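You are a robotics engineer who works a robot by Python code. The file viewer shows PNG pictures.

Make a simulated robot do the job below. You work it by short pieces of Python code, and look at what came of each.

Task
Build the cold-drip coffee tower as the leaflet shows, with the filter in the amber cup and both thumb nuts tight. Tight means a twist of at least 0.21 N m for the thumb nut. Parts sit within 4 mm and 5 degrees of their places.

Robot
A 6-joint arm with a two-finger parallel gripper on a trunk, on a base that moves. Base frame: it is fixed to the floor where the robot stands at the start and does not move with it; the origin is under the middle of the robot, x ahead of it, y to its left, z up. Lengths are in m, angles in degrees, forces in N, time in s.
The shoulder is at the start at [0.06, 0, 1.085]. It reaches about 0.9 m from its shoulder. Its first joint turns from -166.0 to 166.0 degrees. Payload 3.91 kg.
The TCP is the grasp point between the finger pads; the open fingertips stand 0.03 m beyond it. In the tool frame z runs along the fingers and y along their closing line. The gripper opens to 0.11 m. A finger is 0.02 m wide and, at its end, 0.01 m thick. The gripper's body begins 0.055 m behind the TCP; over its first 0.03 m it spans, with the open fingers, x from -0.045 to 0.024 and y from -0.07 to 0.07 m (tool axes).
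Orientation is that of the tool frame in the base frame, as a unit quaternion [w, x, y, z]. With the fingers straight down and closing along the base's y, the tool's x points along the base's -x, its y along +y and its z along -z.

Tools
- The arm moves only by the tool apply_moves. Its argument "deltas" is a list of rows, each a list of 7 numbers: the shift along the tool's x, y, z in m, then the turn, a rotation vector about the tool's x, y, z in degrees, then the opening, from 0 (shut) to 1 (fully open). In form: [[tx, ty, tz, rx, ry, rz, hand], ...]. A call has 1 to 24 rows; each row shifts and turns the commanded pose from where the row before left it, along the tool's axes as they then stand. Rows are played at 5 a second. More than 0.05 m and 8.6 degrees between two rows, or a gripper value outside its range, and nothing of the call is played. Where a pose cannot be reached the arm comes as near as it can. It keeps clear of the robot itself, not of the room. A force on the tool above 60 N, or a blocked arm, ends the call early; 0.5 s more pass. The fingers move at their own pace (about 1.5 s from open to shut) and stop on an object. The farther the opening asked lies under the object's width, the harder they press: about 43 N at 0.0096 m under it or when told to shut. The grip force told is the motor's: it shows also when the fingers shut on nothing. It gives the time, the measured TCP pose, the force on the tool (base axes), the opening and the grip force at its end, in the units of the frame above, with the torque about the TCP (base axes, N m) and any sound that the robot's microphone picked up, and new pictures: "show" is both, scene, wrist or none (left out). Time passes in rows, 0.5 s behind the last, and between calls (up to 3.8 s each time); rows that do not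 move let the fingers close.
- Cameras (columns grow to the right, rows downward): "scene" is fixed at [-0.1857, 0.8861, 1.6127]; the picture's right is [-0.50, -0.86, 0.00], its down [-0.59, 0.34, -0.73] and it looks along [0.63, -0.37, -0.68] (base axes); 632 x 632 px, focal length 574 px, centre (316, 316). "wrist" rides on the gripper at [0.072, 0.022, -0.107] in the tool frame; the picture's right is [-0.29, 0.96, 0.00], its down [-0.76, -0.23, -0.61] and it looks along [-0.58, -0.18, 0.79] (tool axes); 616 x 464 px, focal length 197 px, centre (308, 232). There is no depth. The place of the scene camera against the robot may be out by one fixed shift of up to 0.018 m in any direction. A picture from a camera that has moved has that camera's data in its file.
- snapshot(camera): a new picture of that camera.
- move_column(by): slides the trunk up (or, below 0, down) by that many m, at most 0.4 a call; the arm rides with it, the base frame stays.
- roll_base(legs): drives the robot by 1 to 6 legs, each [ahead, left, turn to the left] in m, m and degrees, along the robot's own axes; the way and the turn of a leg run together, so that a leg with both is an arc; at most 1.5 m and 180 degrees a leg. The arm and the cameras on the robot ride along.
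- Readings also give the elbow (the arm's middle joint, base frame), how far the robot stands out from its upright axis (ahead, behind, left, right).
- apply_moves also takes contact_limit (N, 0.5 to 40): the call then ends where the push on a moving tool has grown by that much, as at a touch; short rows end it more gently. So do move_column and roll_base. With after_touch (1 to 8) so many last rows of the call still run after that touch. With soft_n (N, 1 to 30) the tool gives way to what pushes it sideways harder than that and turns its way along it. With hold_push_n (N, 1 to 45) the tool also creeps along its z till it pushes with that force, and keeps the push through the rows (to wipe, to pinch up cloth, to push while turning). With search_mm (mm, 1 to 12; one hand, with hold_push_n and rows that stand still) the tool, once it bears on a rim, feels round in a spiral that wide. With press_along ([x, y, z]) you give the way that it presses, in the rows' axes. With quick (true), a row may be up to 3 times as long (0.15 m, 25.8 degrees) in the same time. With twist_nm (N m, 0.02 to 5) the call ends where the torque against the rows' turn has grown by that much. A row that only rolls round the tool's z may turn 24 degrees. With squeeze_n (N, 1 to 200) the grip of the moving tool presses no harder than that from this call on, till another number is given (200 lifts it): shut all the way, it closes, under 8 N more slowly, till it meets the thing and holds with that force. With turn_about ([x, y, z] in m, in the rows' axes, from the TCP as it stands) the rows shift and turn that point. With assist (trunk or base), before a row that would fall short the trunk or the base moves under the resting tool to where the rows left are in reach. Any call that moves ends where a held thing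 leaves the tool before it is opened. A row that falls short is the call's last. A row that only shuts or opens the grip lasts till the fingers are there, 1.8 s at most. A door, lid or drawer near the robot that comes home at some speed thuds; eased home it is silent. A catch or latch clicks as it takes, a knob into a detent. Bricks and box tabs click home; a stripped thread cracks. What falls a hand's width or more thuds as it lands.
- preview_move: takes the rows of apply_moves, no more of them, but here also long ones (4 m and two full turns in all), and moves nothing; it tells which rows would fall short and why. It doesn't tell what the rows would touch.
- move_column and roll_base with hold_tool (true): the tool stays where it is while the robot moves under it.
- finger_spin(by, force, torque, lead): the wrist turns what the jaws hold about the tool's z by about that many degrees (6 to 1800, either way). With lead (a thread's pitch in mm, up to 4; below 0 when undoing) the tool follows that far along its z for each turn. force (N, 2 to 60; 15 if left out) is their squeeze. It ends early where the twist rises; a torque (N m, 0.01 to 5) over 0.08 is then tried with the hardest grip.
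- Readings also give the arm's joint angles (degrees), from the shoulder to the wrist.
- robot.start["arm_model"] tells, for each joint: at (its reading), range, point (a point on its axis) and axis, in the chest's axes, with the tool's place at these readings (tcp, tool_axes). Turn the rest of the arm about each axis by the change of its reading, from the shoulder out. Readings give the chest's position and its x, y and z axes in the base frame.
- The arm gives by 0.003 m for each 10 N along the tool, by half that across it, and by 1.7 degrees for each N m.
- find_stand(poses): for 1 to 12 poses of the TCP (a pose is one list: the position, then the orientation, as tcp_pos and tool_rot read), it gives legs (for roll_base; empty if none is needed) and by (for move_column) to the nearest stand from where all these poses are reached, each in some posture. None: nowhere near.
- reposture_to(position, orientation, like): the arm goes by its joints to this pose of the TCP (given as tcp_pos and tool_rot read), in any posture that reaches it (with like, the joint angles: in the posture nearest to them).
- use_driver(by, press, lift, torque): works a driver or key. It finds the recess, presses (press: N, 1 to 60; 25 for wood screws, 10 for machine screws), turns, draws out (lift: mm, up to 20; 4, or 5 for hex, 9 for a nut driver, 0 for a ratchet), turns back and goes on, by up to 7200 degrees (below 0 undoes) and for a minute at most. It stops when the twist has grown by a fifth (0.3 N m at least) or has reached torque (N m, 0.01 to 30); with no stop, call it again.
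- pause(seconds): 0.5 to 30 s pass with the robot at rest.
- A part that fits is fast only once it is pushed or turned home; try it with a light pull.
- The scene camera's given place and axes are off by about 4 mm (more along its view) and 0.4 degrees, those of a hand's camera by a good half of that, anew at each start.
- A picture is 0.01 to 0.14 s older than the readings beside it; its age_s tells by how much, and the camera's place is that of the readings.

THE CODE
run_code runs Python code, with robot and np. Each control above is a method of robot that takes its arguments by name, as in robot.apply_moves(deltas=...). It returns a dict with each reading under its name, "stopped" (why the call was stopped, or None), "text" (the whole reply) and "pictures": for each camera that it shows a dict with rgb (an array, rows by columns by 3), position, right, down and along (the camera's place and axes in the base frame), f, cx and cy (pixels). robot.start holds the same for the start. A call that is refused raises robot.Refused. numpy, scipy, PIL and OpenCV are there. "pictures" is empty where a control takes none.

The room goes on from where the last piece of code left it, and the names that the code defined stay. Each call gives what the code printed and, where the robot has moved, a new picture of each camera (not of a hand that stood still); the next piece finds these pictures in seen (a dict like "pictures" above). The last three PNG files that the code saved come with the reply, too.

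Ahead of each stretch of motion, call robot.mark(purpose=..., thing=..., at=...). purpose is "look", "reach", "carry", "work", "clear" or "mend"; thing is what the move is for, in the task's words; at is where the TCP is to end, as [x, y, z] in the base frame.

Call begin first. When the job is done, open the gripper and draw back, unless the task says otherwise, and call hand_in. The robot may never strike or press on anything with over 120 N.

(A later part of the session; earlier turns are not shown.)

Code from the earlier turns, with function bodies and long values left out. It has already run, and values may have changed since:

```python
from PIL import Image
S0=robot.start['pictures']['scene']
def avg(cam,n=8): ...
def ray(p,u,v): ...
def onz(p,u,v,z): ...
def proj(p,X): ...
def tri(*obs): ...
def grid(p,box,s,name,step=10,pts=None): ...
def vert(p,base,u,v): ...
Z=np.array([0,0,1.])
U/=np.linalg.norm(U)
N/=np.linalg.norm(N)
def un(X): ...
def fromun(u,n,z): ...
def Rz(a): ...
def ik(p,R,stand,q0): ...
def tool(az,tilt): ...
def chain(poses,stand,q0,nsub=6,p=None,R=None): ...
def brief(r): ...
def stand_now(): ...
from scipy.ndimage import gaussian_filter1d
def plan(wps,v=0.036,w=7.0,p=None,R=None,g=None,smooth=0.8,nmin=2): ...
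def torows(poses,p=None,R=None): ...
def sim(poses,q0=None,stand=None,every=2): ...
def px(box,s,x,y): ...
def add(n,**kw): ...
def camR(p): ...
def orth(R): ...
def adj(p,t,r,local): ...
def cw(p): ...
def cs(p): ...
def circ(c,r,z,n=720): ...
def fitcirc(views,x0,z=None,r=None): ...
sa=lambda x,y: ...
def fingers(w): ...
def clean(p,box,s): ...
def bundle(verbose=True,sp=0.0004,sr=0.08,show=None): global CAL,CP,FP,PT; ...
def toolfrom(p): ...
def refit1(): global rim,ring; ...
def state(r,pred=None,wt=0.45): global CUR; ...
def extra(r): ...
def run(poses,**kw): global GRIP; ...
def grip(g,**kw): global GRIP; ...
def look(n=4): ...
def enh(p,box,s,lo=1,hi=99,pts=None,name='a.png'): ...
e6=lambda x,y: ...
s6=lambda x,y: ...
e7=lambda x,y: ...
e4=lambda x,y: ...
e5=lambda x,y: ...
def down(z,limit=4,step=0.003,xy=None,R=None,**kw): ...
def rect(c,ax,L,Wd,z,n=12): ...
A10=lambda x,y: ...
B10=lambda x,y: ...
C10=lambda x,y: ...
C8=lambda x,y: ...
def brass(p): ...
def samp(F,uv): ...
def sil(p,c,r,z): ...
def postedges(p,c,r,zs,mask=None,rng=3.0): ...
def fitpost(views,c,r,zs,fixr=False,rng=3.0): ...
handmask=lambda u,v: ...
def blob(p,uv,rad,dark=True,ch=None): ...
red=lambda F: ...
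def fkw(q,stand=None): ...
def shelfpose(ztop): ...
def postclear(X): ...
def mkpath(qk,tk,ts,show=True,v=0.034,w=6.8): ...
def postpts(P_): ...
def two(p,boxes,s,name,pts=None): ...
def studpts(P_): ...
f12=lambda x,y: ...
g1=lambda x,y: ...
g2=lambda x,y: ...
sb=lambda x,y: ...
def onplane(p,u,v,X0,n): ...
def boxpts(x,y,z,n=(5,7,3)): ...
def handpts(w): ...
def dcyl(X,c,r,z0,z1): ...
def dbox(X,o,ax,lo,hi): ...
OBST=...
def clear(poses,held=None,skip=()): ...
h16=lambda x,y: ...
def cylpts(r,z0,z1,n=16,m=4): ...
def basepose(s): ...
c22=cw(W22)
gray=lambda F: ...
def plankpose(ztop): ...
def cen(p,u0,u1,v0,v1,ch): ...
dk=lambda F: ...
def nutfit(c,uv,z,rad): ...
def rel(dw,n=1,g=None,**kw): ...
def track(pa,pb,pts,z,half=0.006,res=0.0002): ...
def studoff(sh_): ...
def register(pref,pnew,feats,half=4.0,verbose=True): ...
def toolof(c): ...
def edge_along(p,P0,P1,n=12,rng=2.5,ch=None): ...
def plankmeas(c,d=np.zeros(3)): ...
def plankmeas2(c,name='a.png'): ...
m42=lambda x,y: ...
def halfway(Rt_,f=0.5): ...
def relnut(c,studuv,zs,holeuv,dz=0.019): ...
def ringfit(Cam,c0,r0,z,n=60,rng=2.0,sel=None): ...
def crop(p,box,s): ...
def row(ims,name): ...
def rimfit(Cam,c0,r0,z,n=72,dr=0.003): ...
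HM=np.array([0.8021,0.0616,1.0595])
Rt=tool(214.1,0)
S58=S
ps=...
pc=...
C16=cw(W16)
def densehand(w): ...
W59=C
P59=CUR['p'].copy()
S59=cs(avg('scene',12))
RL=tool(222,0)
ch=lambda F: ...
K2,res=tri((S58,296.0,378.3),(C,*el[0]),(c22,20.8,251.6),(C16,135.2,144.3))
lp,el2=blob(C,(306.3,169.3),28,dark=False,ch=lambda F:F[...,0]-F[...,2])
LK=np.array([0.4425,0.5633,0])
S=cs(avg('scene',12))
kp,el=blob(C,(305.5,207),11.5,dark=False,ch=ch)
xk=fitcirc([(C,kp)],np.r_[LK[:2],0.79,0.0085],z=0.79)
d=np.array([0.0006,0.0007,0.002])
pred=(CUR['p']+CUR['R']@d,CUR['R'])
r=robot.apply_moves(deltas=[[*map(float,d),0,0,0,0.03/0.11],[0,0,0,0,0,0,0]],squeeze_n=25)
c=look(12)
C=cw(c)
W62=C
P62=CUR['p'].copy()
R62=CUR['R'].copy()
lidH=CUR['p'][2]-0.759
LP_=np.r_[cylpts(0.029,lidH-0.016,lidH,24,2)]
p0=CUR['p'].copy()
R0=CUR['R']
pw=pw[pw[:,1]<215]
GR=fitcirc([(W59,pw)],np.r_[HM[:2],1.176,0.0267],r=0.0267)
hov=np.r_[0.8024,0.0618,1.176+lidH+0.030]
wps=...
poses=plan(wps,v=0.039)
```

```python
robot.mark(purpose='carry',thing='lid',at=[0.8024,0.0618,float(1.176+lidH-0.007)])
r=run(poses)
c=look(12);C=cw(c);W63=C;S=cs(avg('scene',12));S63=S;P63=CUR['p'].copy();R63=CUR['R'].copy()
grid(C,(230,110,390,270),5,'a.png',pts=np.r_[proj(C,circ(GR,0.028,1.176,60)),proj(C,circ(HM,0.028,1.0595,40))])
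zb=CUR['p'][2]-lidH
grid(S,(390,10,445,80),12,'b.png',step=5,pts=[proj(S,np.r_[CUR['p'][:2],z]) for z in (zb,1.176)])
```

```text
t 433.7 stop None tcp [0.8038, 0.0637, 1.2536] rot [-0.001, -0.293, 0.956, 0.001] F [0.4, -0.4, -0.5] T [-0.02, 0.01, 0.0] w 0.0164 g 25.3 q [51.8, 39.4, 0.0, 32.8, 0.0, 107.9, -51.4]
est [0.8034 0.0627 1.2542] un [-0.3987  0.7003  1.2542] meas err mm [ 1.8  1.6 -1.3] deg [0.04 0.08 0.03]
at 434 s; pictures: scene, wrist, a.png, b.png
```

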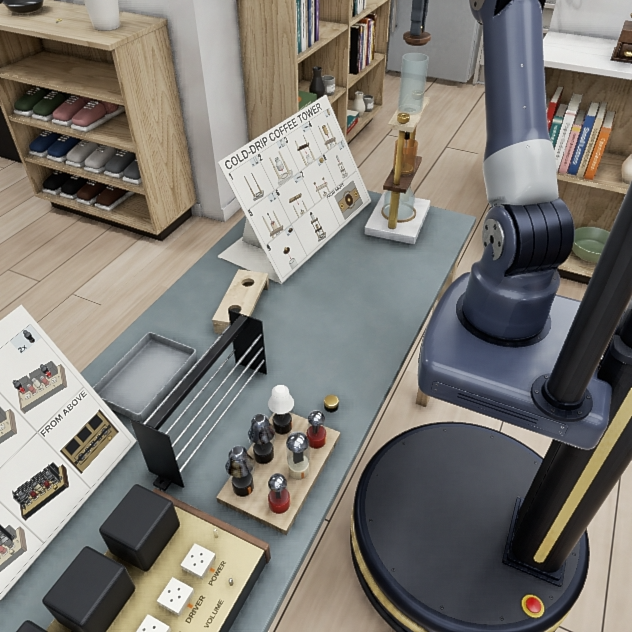

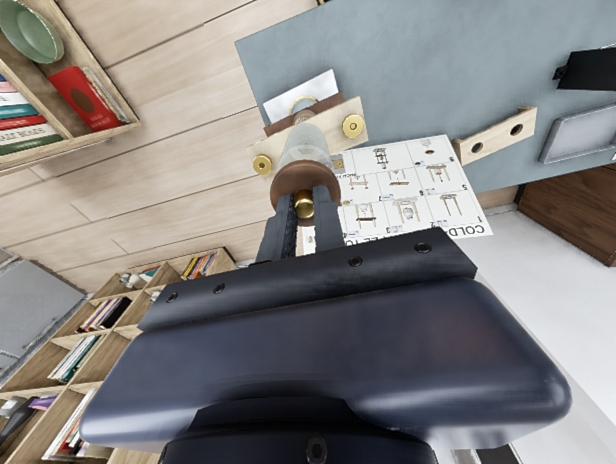

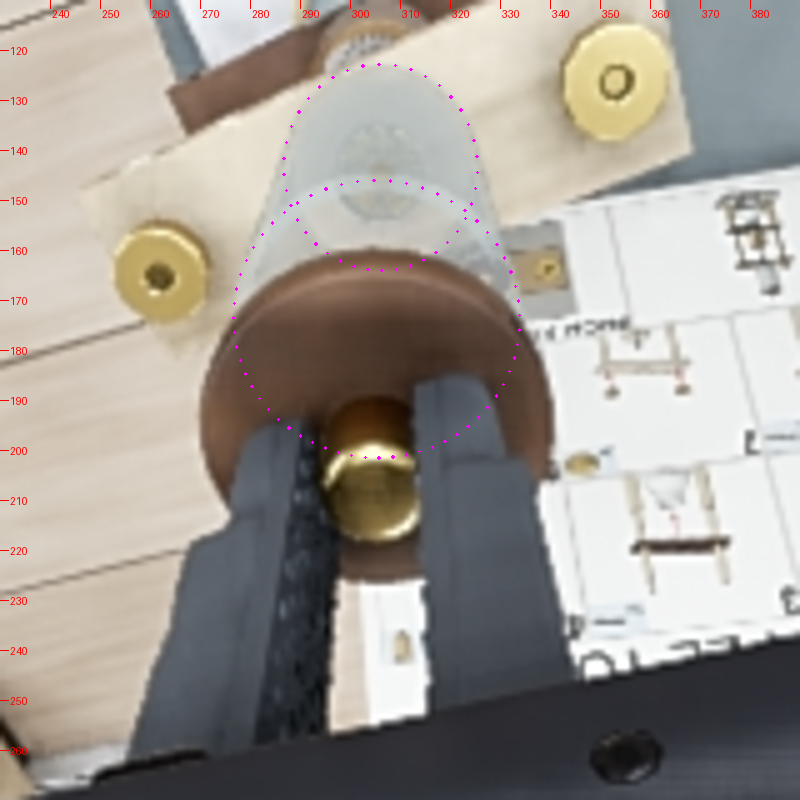

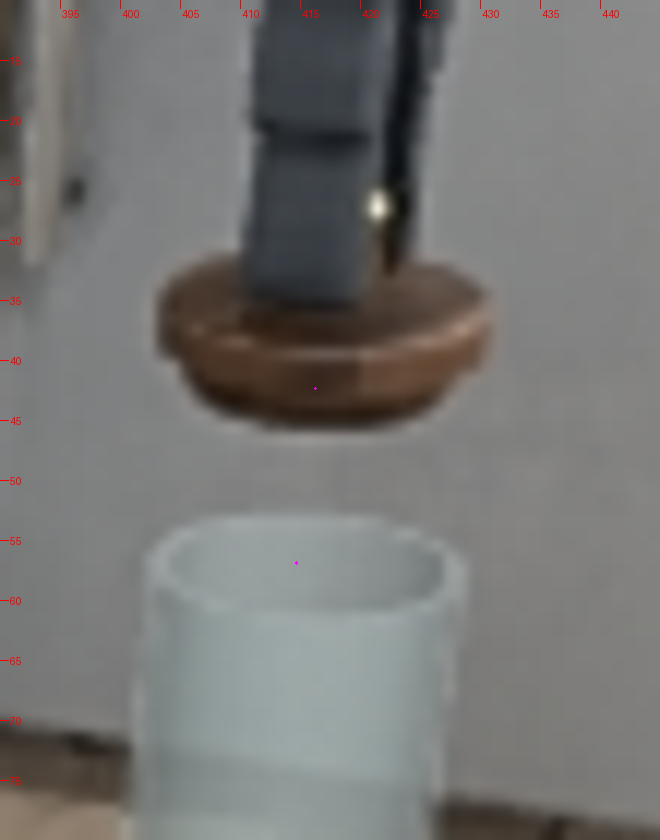

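```python
zt=CUR['p'][2]-lidH+0.0145
pw=rimfit(C,GR,0.0267,1.176,dr=0.002);pw=pw[(pw[:,1]<160)&(np.hypot(pw[:,0]-305,(pw[:,1]-193)*1.05)>37)]
g63=fitcirc([(C,pw)],np.r_[GR[:2],1.176,0.0267],z=1.176,r=0.0267)
xa,_=nutfit(C,(353.3,126.3),1.0755,15);xb,_=nutfit(C,(262,165),1.0755,15);print('mid nuts',un(np.r_[(xa[:2]+xb[:2])/2,0]))
xa,_=nutfit(W59,(367.5,143.7),1.0755,15);xb,_=nutfit(W59,(249.5,190.2),1.0755,15);print('mid nuts 59',un(np.r_[(xa[:2]+xb[:2])/2,0]))
# lid: knob top and disc in the hand
kp,el=blob(W62,(305.5,208),11,dark=False,ch=ch);print(el)
print('knob in tool',R62.T@(onz(W62,305.4,208.3,0.790)-P62)*1000)
# silhouette of the disc: far edge of top face (row 226) and side extremes
for zz in (zt-0.001,zt,zt+0.001):
    pts=[(269.9,194),(340.7,194),(305,226.2),(305,163.2),(277,213.3)]
    x=fitcirc([(C,pts)],np.r_[CUR['p'][:2],zz,0.029],z=zz);print(CUR['R'].T@(x[:3]-CUR['p'])*1000)
F=S['rgb'].astype(float)
def edges(rowv,x0,x1,chf):
    v=chf(F[rowv,x0:x1]);xs=np.arange(x0,x1)+0.5;vv=np.interp(np.arange(x0+.5,x1-.5,0.05),xs,v);g=gaussian_filter1d(vv,10,order=1);xx=np.arange(x0+.5,x1-.5,0.05);m=len(xx)//2
    return xx[np.abs(g[:m-150]).argmax()],xx[m+150+np.abs(g[m+150:]).argmax()]
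for rv in (35,36,37,38,40,41,42,56,57,58,59,60,62,64,66,68):
    a,b=edges(rv,398,435,lambda f:f.mean(1));mid=(a+b)/2
    o,d=ray(S,mid,rv+0.5);nn=np.cross(d,Z);nn/=np.linalg.norm(nn)
    print(rv,round(a,1),round(b,1),'lateral of axis from TCP mm',round(float((o-CUR['p'])@nn*1000),2))
print(un(nn)-un(np.zeros(3)))
```

```text
circle [0.8024 0.0614 1.176  0.0267] un [-0.3993  0.6987  1.176 ] rms 0.28
nut [0.7585 0.1124 0.0133] flat az 20.3 mad 0.2 hole [0.7584 0.1125 1.0755]
nut [0.8442 0.0075 0.0134] flat az 16.8 mad 0.4 hole [0.8442 0.0074 1.0755]
mid nuts [-0.3998  0.697   0.    ]
nut [0.7596 0.1127 0.0134] flat az 18.8 mad 0.19 hole [0.7593 0.1127 1.0755]
nut [0.846  0.0083 0.0138] flat az 4.5 mad 0.25 hole [0.8457 0.0077 1.0755]
mid nuts 59 [-0.4002  0.6985  0.    ]
((304.5543518066406, 208.19886779785156), (18.271947860717773, 19.31332778930664), 110.17578125)
knob in tool [ 0.1717  0.1353 17.945 ]
circle [0.804  0.0628 1.2188 0.0285] un [-0.399   0.7008  1.2188] rms 0.19
[-0.5865 -0.3493 35.4452]
circle [0.8035 0.0626 1.2198 0.0283] un [-0.3989  0.7003  1.2198] rms 0.19
[-0.0853 -0.1823 34.4458]
circle [0.803  0.0625 1.2208 0.0281] un [-0.3987  0.6998  1.2208] rms 0.19
[ 0.4159 -0.0153 33.4464]
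35 403.2 430.0 lateral of axis from TCP mm -0.96
36 403.1 428.3 lateral of axis from TCP mm -2.59
37 403.1 427.4 lateral of axis from TCP mm -3.19
38 403.1 430.6 lateral of axis from TCP mm 0.32
40 405.0 430.0 lateral of axis from TCP mm 2.11
41 405.3 428.1 lateral of axis from TCP mm 0.68
42 406.1 427.2 lateral of axis from TCP mm 0.8
56 402.2 426.9 lateral of axis from TCP mm -0.41
57 402.2 427.0 lateral of axis from TCP mm -0.08
58 402.1 427.0 lateral of axis from TCP mm -0.01
59 404.9 429.0 lateral of axis from TCP mm 5.22
60 406.7 429.0 lateral of axis from TCP mm 7.46
62 402.0 424.8 lateral of axis from TCP mm -1.48
64 405.4 428.0 lateral of axis from TCP mm 5.87
66 401.0 428.1 lateral of axis from TCP mm 1.78
68 400.9 428.0 lateral of axis from TCP mm 2.08
[-0.2763 -0.9611  0.    ]
at 434 s; pictures: none, as the robot has not moved
```

```python
xy=CUR['p']-0.0004*np.r_[U[:2],0]-0.0016*np.r_[N[:2],0]
r=down(1.214,limit=3.5,step=0.003,xy=xy)
c=look(12);C=cw(c);W64=C;S=cs(avg('scene',12));S64=S
grid(C,(230,110,390,270),5,'a.png')
grid(S,(390,20,445,90),12,'b.png',step=5)
```

```text
t 437.1 stop stopped in row 14: the force on the tool changed by as much as was asked; the commanded pose now lies on the row's line, as far along as the tool got tcp [0.8032, 0.0619, 1.2172] rot [-0.001, -0.293, 0.956, 0.001] F [0.0, -0.1, -1.3] T [0.03, -0.04, 0.0] w 0.0164 g 25.0 q [52.0, 38.0, 0.0, 41.3, 0.0, 100.8, -51.6]
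  > stopped in row 14: the force on the tool changed by as much as was asked; the commanded pose now lies on the row's line, as far along as the tool got
est [0.8033 0.0619 1.2175] un [-0.3993  0.6998  1.2175] meas err mm [1.  0.5 3.5] deg [0.04 0.03 0.07]
at 437 s; pictures: scene, wrist, a.png, b.png
```

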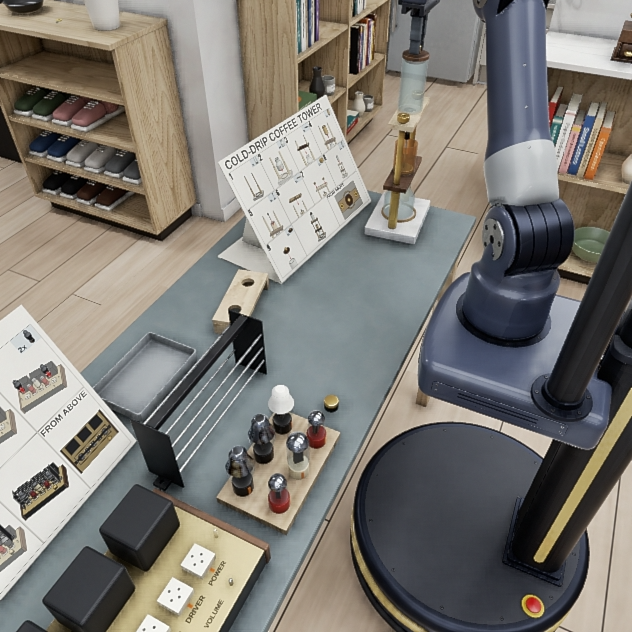

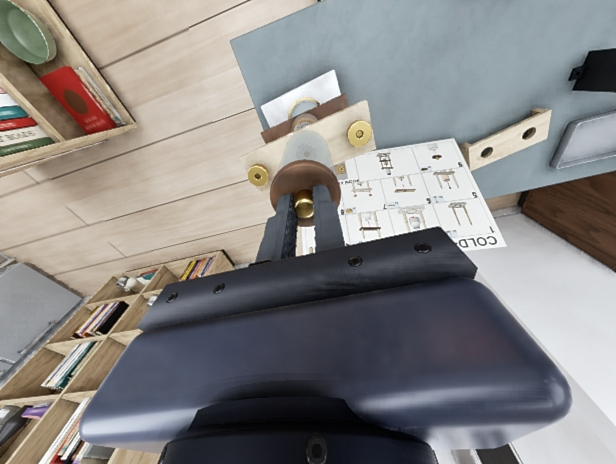

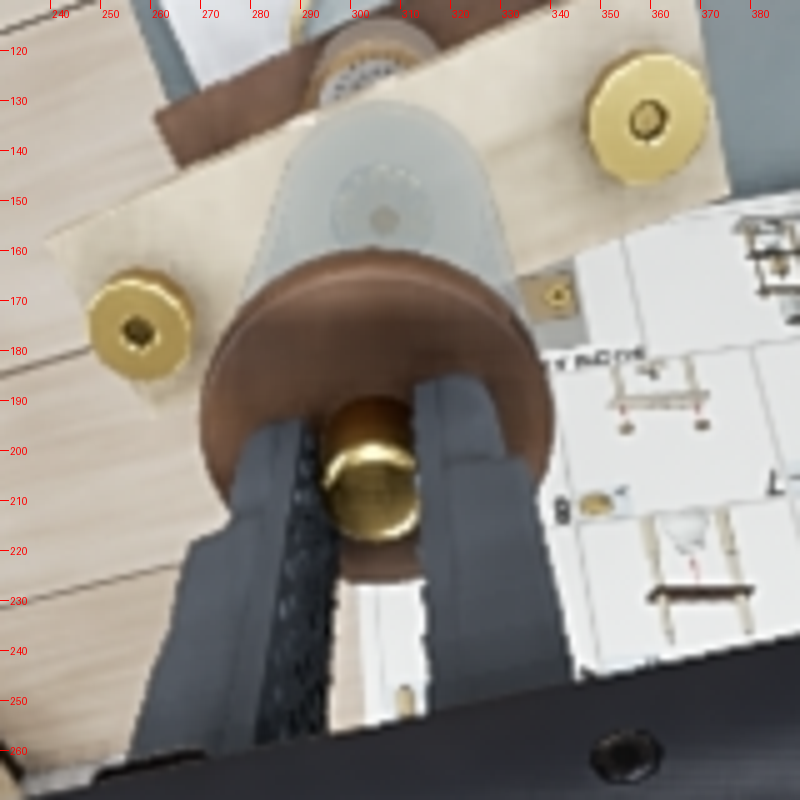

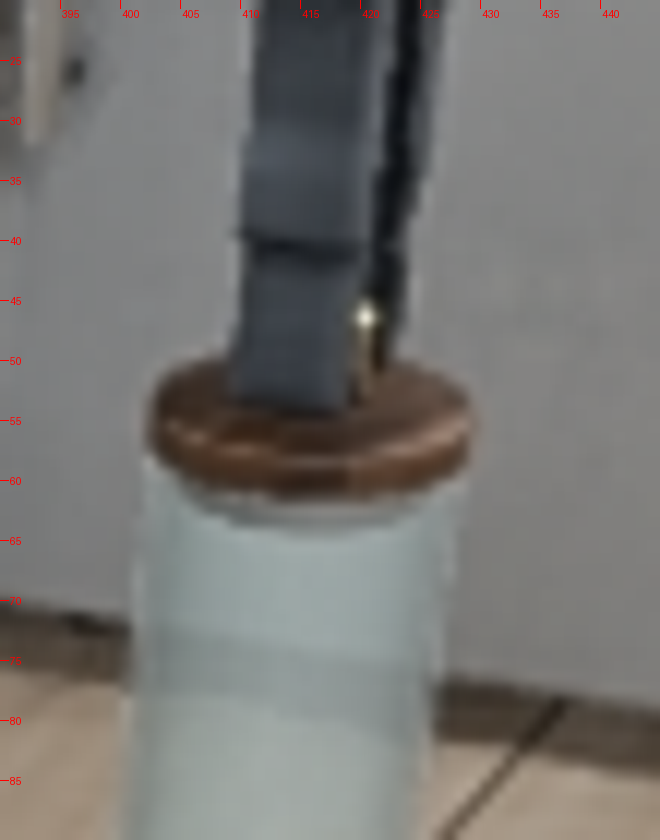

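```python
p0=CUR['p'].copy();R0=CUR['R']
end=fromun(-0.385,0.585,1.30)
robot.mark(purpose='clear',thing='lid',at=[float(v) for v in end])
r=grip(0.04)
c=look(8);W65=cw(c)
OBST['lid']=lambda X:min(dcyl(X,HM,0.029,1.17,1.185),dcyl(X,HM,0.009,1.17,1.201))
poses=plan([(p0+[0,0,0.045],R0,0.055),(end,tool(214,0),0.09)],v=0.03);clear(poses[1:]);sim(poses)
r=run(poses)
c=look(12);C=cw(c);W66=C;S=cs(avg('scene',16));S66=S
row([crop(W65,(230,110,390,270),4),crop(C,(220,100,420,290),3.4)],'a.png')
row([crop(S,(355,30,445,250),4.5),crop(S0,(355,30,445,250),4.5)],'b.png')
d=np.abs(S0['rgb'].astype(int)-S['rgb'].astype(int)).max(2)
row([Image.fromarray(S0['rgb']),Image.fromarray(S['rgb']),Image.fromarray(np.clip(d*3,0,255).astype(np.uint8)).convert('RGB')],'c.png')
```

```text
t 437.8 stop None tcp [0.8027, 0.0621, 1.2161] rot [-0.001, -0.293, 0.956, 0.001] F [0.9, 1.0, 0.0] T [0.0, -0.02, 0.01] w 0.0403 g 0.1 q [52.0, 38.0, 0.0, 41.4, 0.0, 100.7, -51.6]
  > mean force: [0.1, 0.08, -0.18]
est [0.8032 0.0621 1.2171]
{'glass': (0.038, 0), 'lid': (0.02, 0)}
0 [-0.399  0.7    1.226] [ 52.  38.   0.  40.  -0. 102. -52.] step 2 
2 [-0.398  0.686  1.262] [ 53.  37.   0.  35.  -0. 108. -53.] step 3 
4 [-0.392  0.638  1.283] [ 57.  32.   0.  40.  -0. 108. -57.] step 3 
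6 [-0.386  0.593  1.297] [ 61.  27.   0.  44.  -0. 109. -61.] step 2 
7 [-0.385  0.585  1.3  ] [ 62.  26.   0.  45.  -0. 109. -62.] step 1 
t 440.0 stop None tcp [0.7006, 0.0072, 1.3006] rot [0.0, -0.294, 0.956, 0.002] F [-0.3, -0.4, 0.2] T [0.01, -0.01, 0.0] w 0.0904 g 0.1 q [62.4, 26.4, 0.0, 44.6, 0.1, 109.1, -62.1]
est [0.7003 0.008  1.3   ] un [-0.3861  0.5843  1.3   ] meas err mm [ 0.1 -2.5  0.1] deg [0.1  0.03 0.12]
at 440 s; pictures: scene, wrist, a.png, b.png, c.png
```

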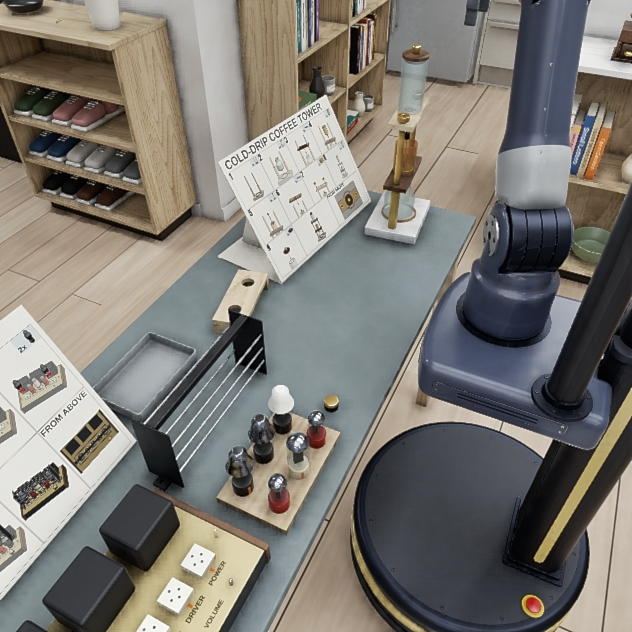

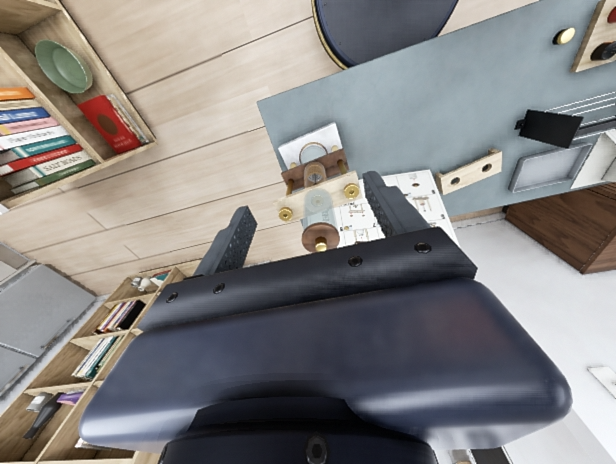

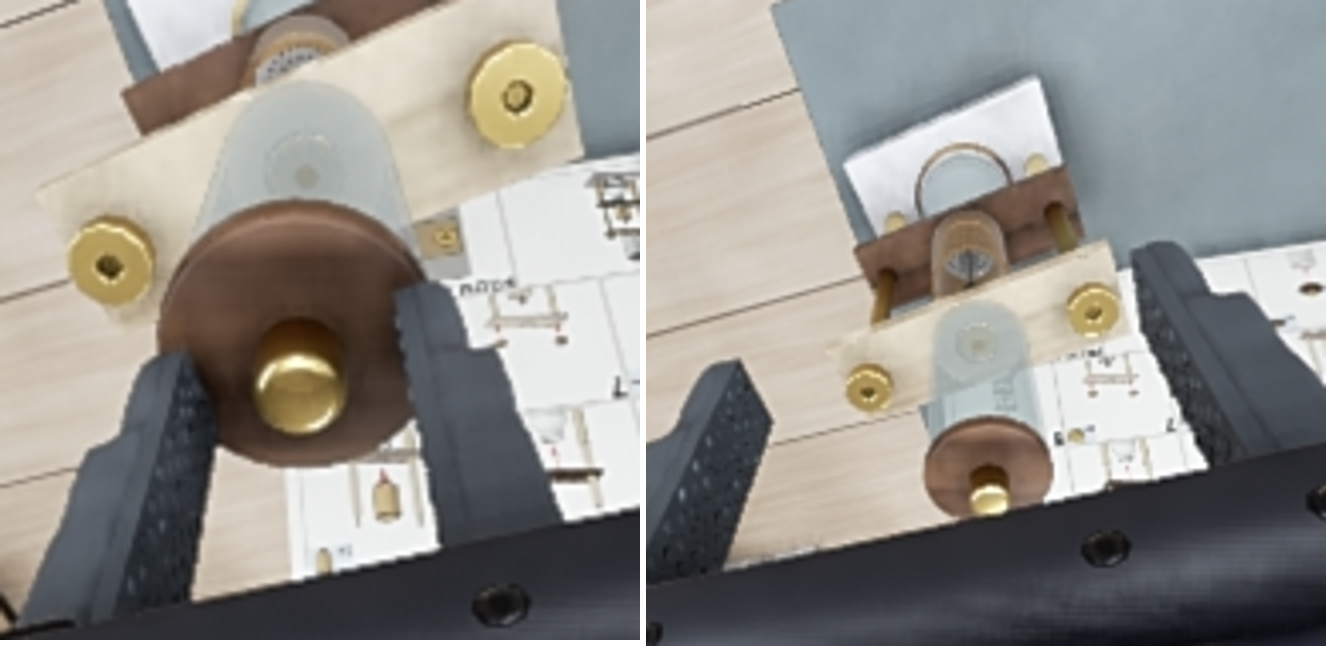

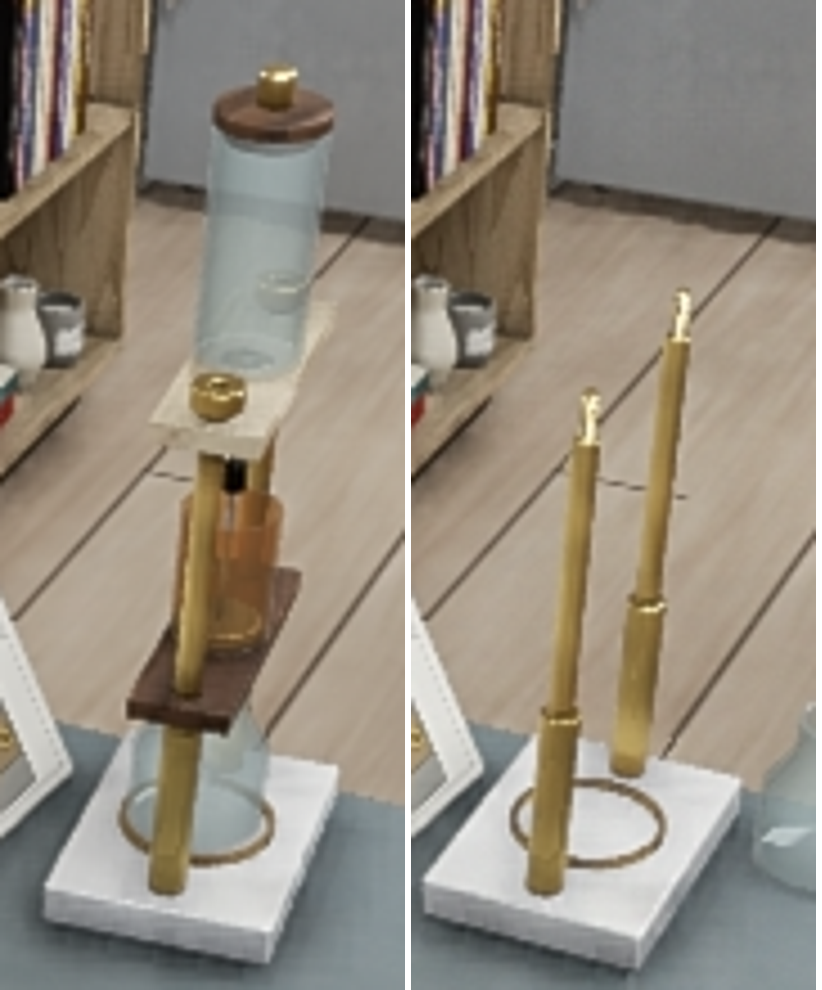

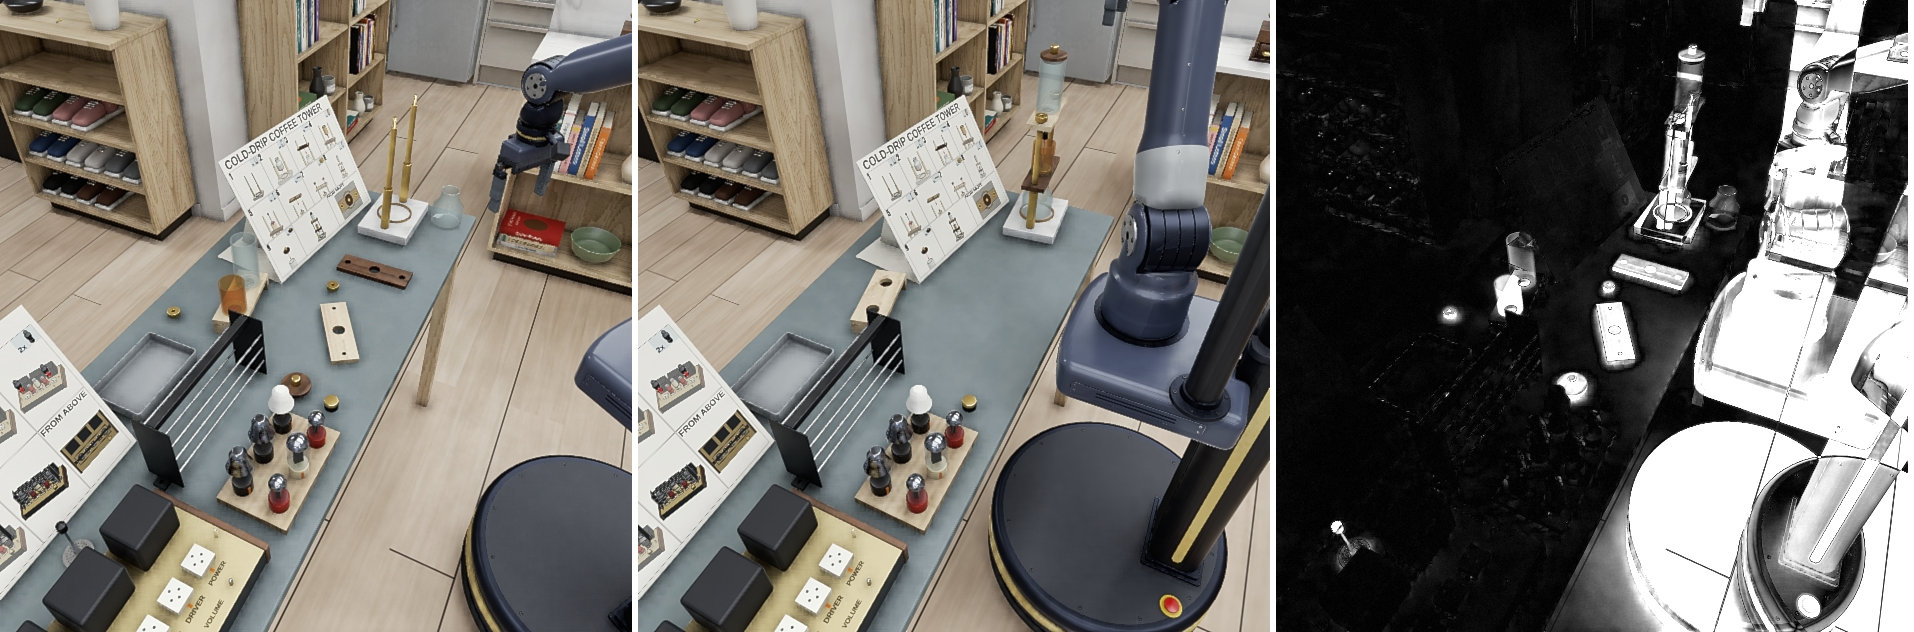

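```python
TCf=np.r_[(xa[:2]+xb[:2])/2,0];print(un(TCf))
ax=[proj(S,np.r_[TCf[:2],z]) for z in np.arange(0.78,1.21,0.02)]
grid(S,(362,125,440,245),8,'a.png',pts=ax)
grid(S,(385,35,445,135),9,'b.png',pts=ax)
grid(C,(270,115,370,255),7,'c.png',pts=[proj(C,np.r_[TCf[:2],z]) for z in (0.78,0.905,0.91,1.0595,1.184,1.2)])
# lid's centre against the glass
lp,el=blob(C,(320.7,238.5),18,dark=False,ch=lambda F:F[...,0]-F[...,2]);x=fitcirc([(C,lp[lp[:,1]<250])],np.r_[TCf[:2],1.183,0.0285],r=0.0287)
print('knob by both',tri((S,416.8,46.5),(C,321,246.3)))
```

```text
[-0.4002  0.6985  0.    ]
circle [0.8017 0.0621 1.1802 0.0287] un [-0.3983  0.6986  1.1802] rms 0.36
knob by both (array([0.8017, 0.0616, 1.1974]), array([0.0001, 0.0001]))
at 440 s; pictures: a.png, b.png, c.png
```

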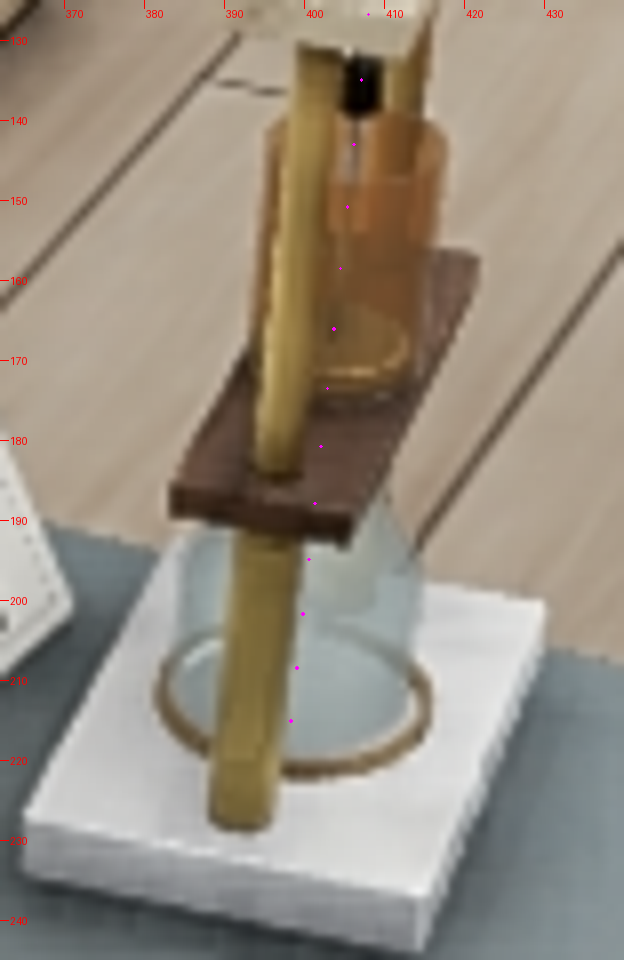

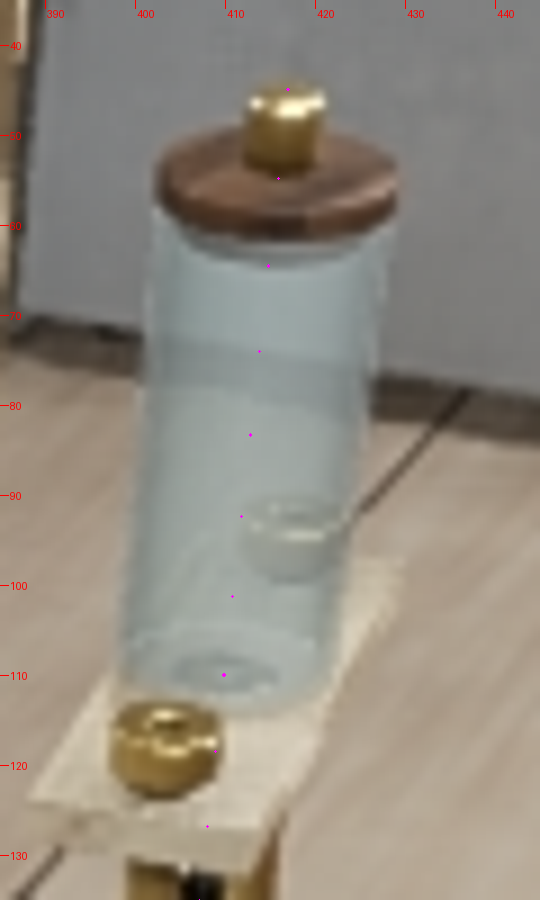

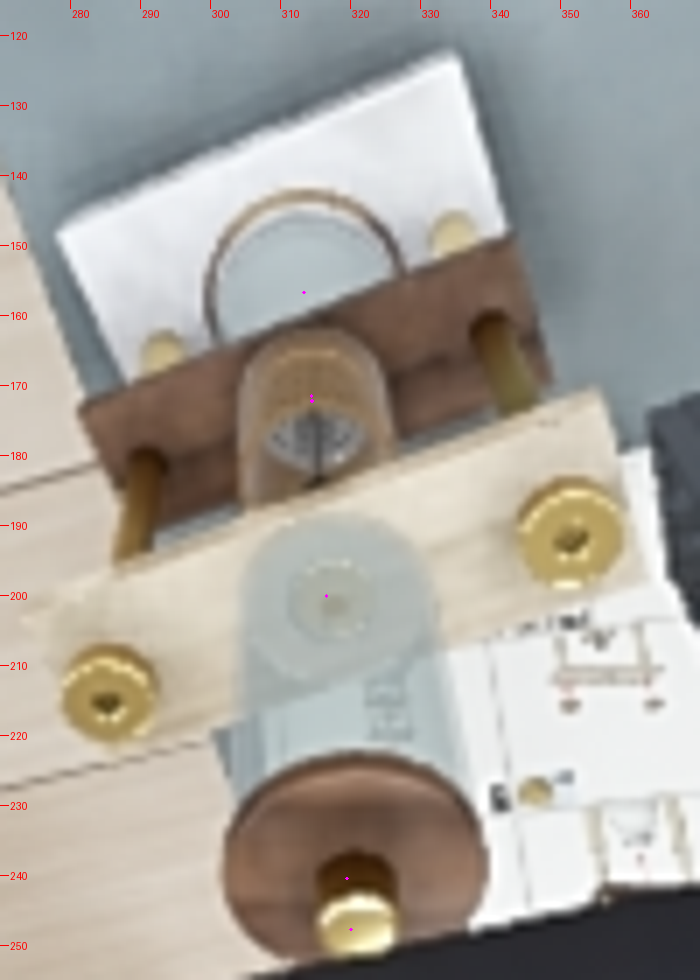

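Request:
hand_in()

```text
Handed in.
```

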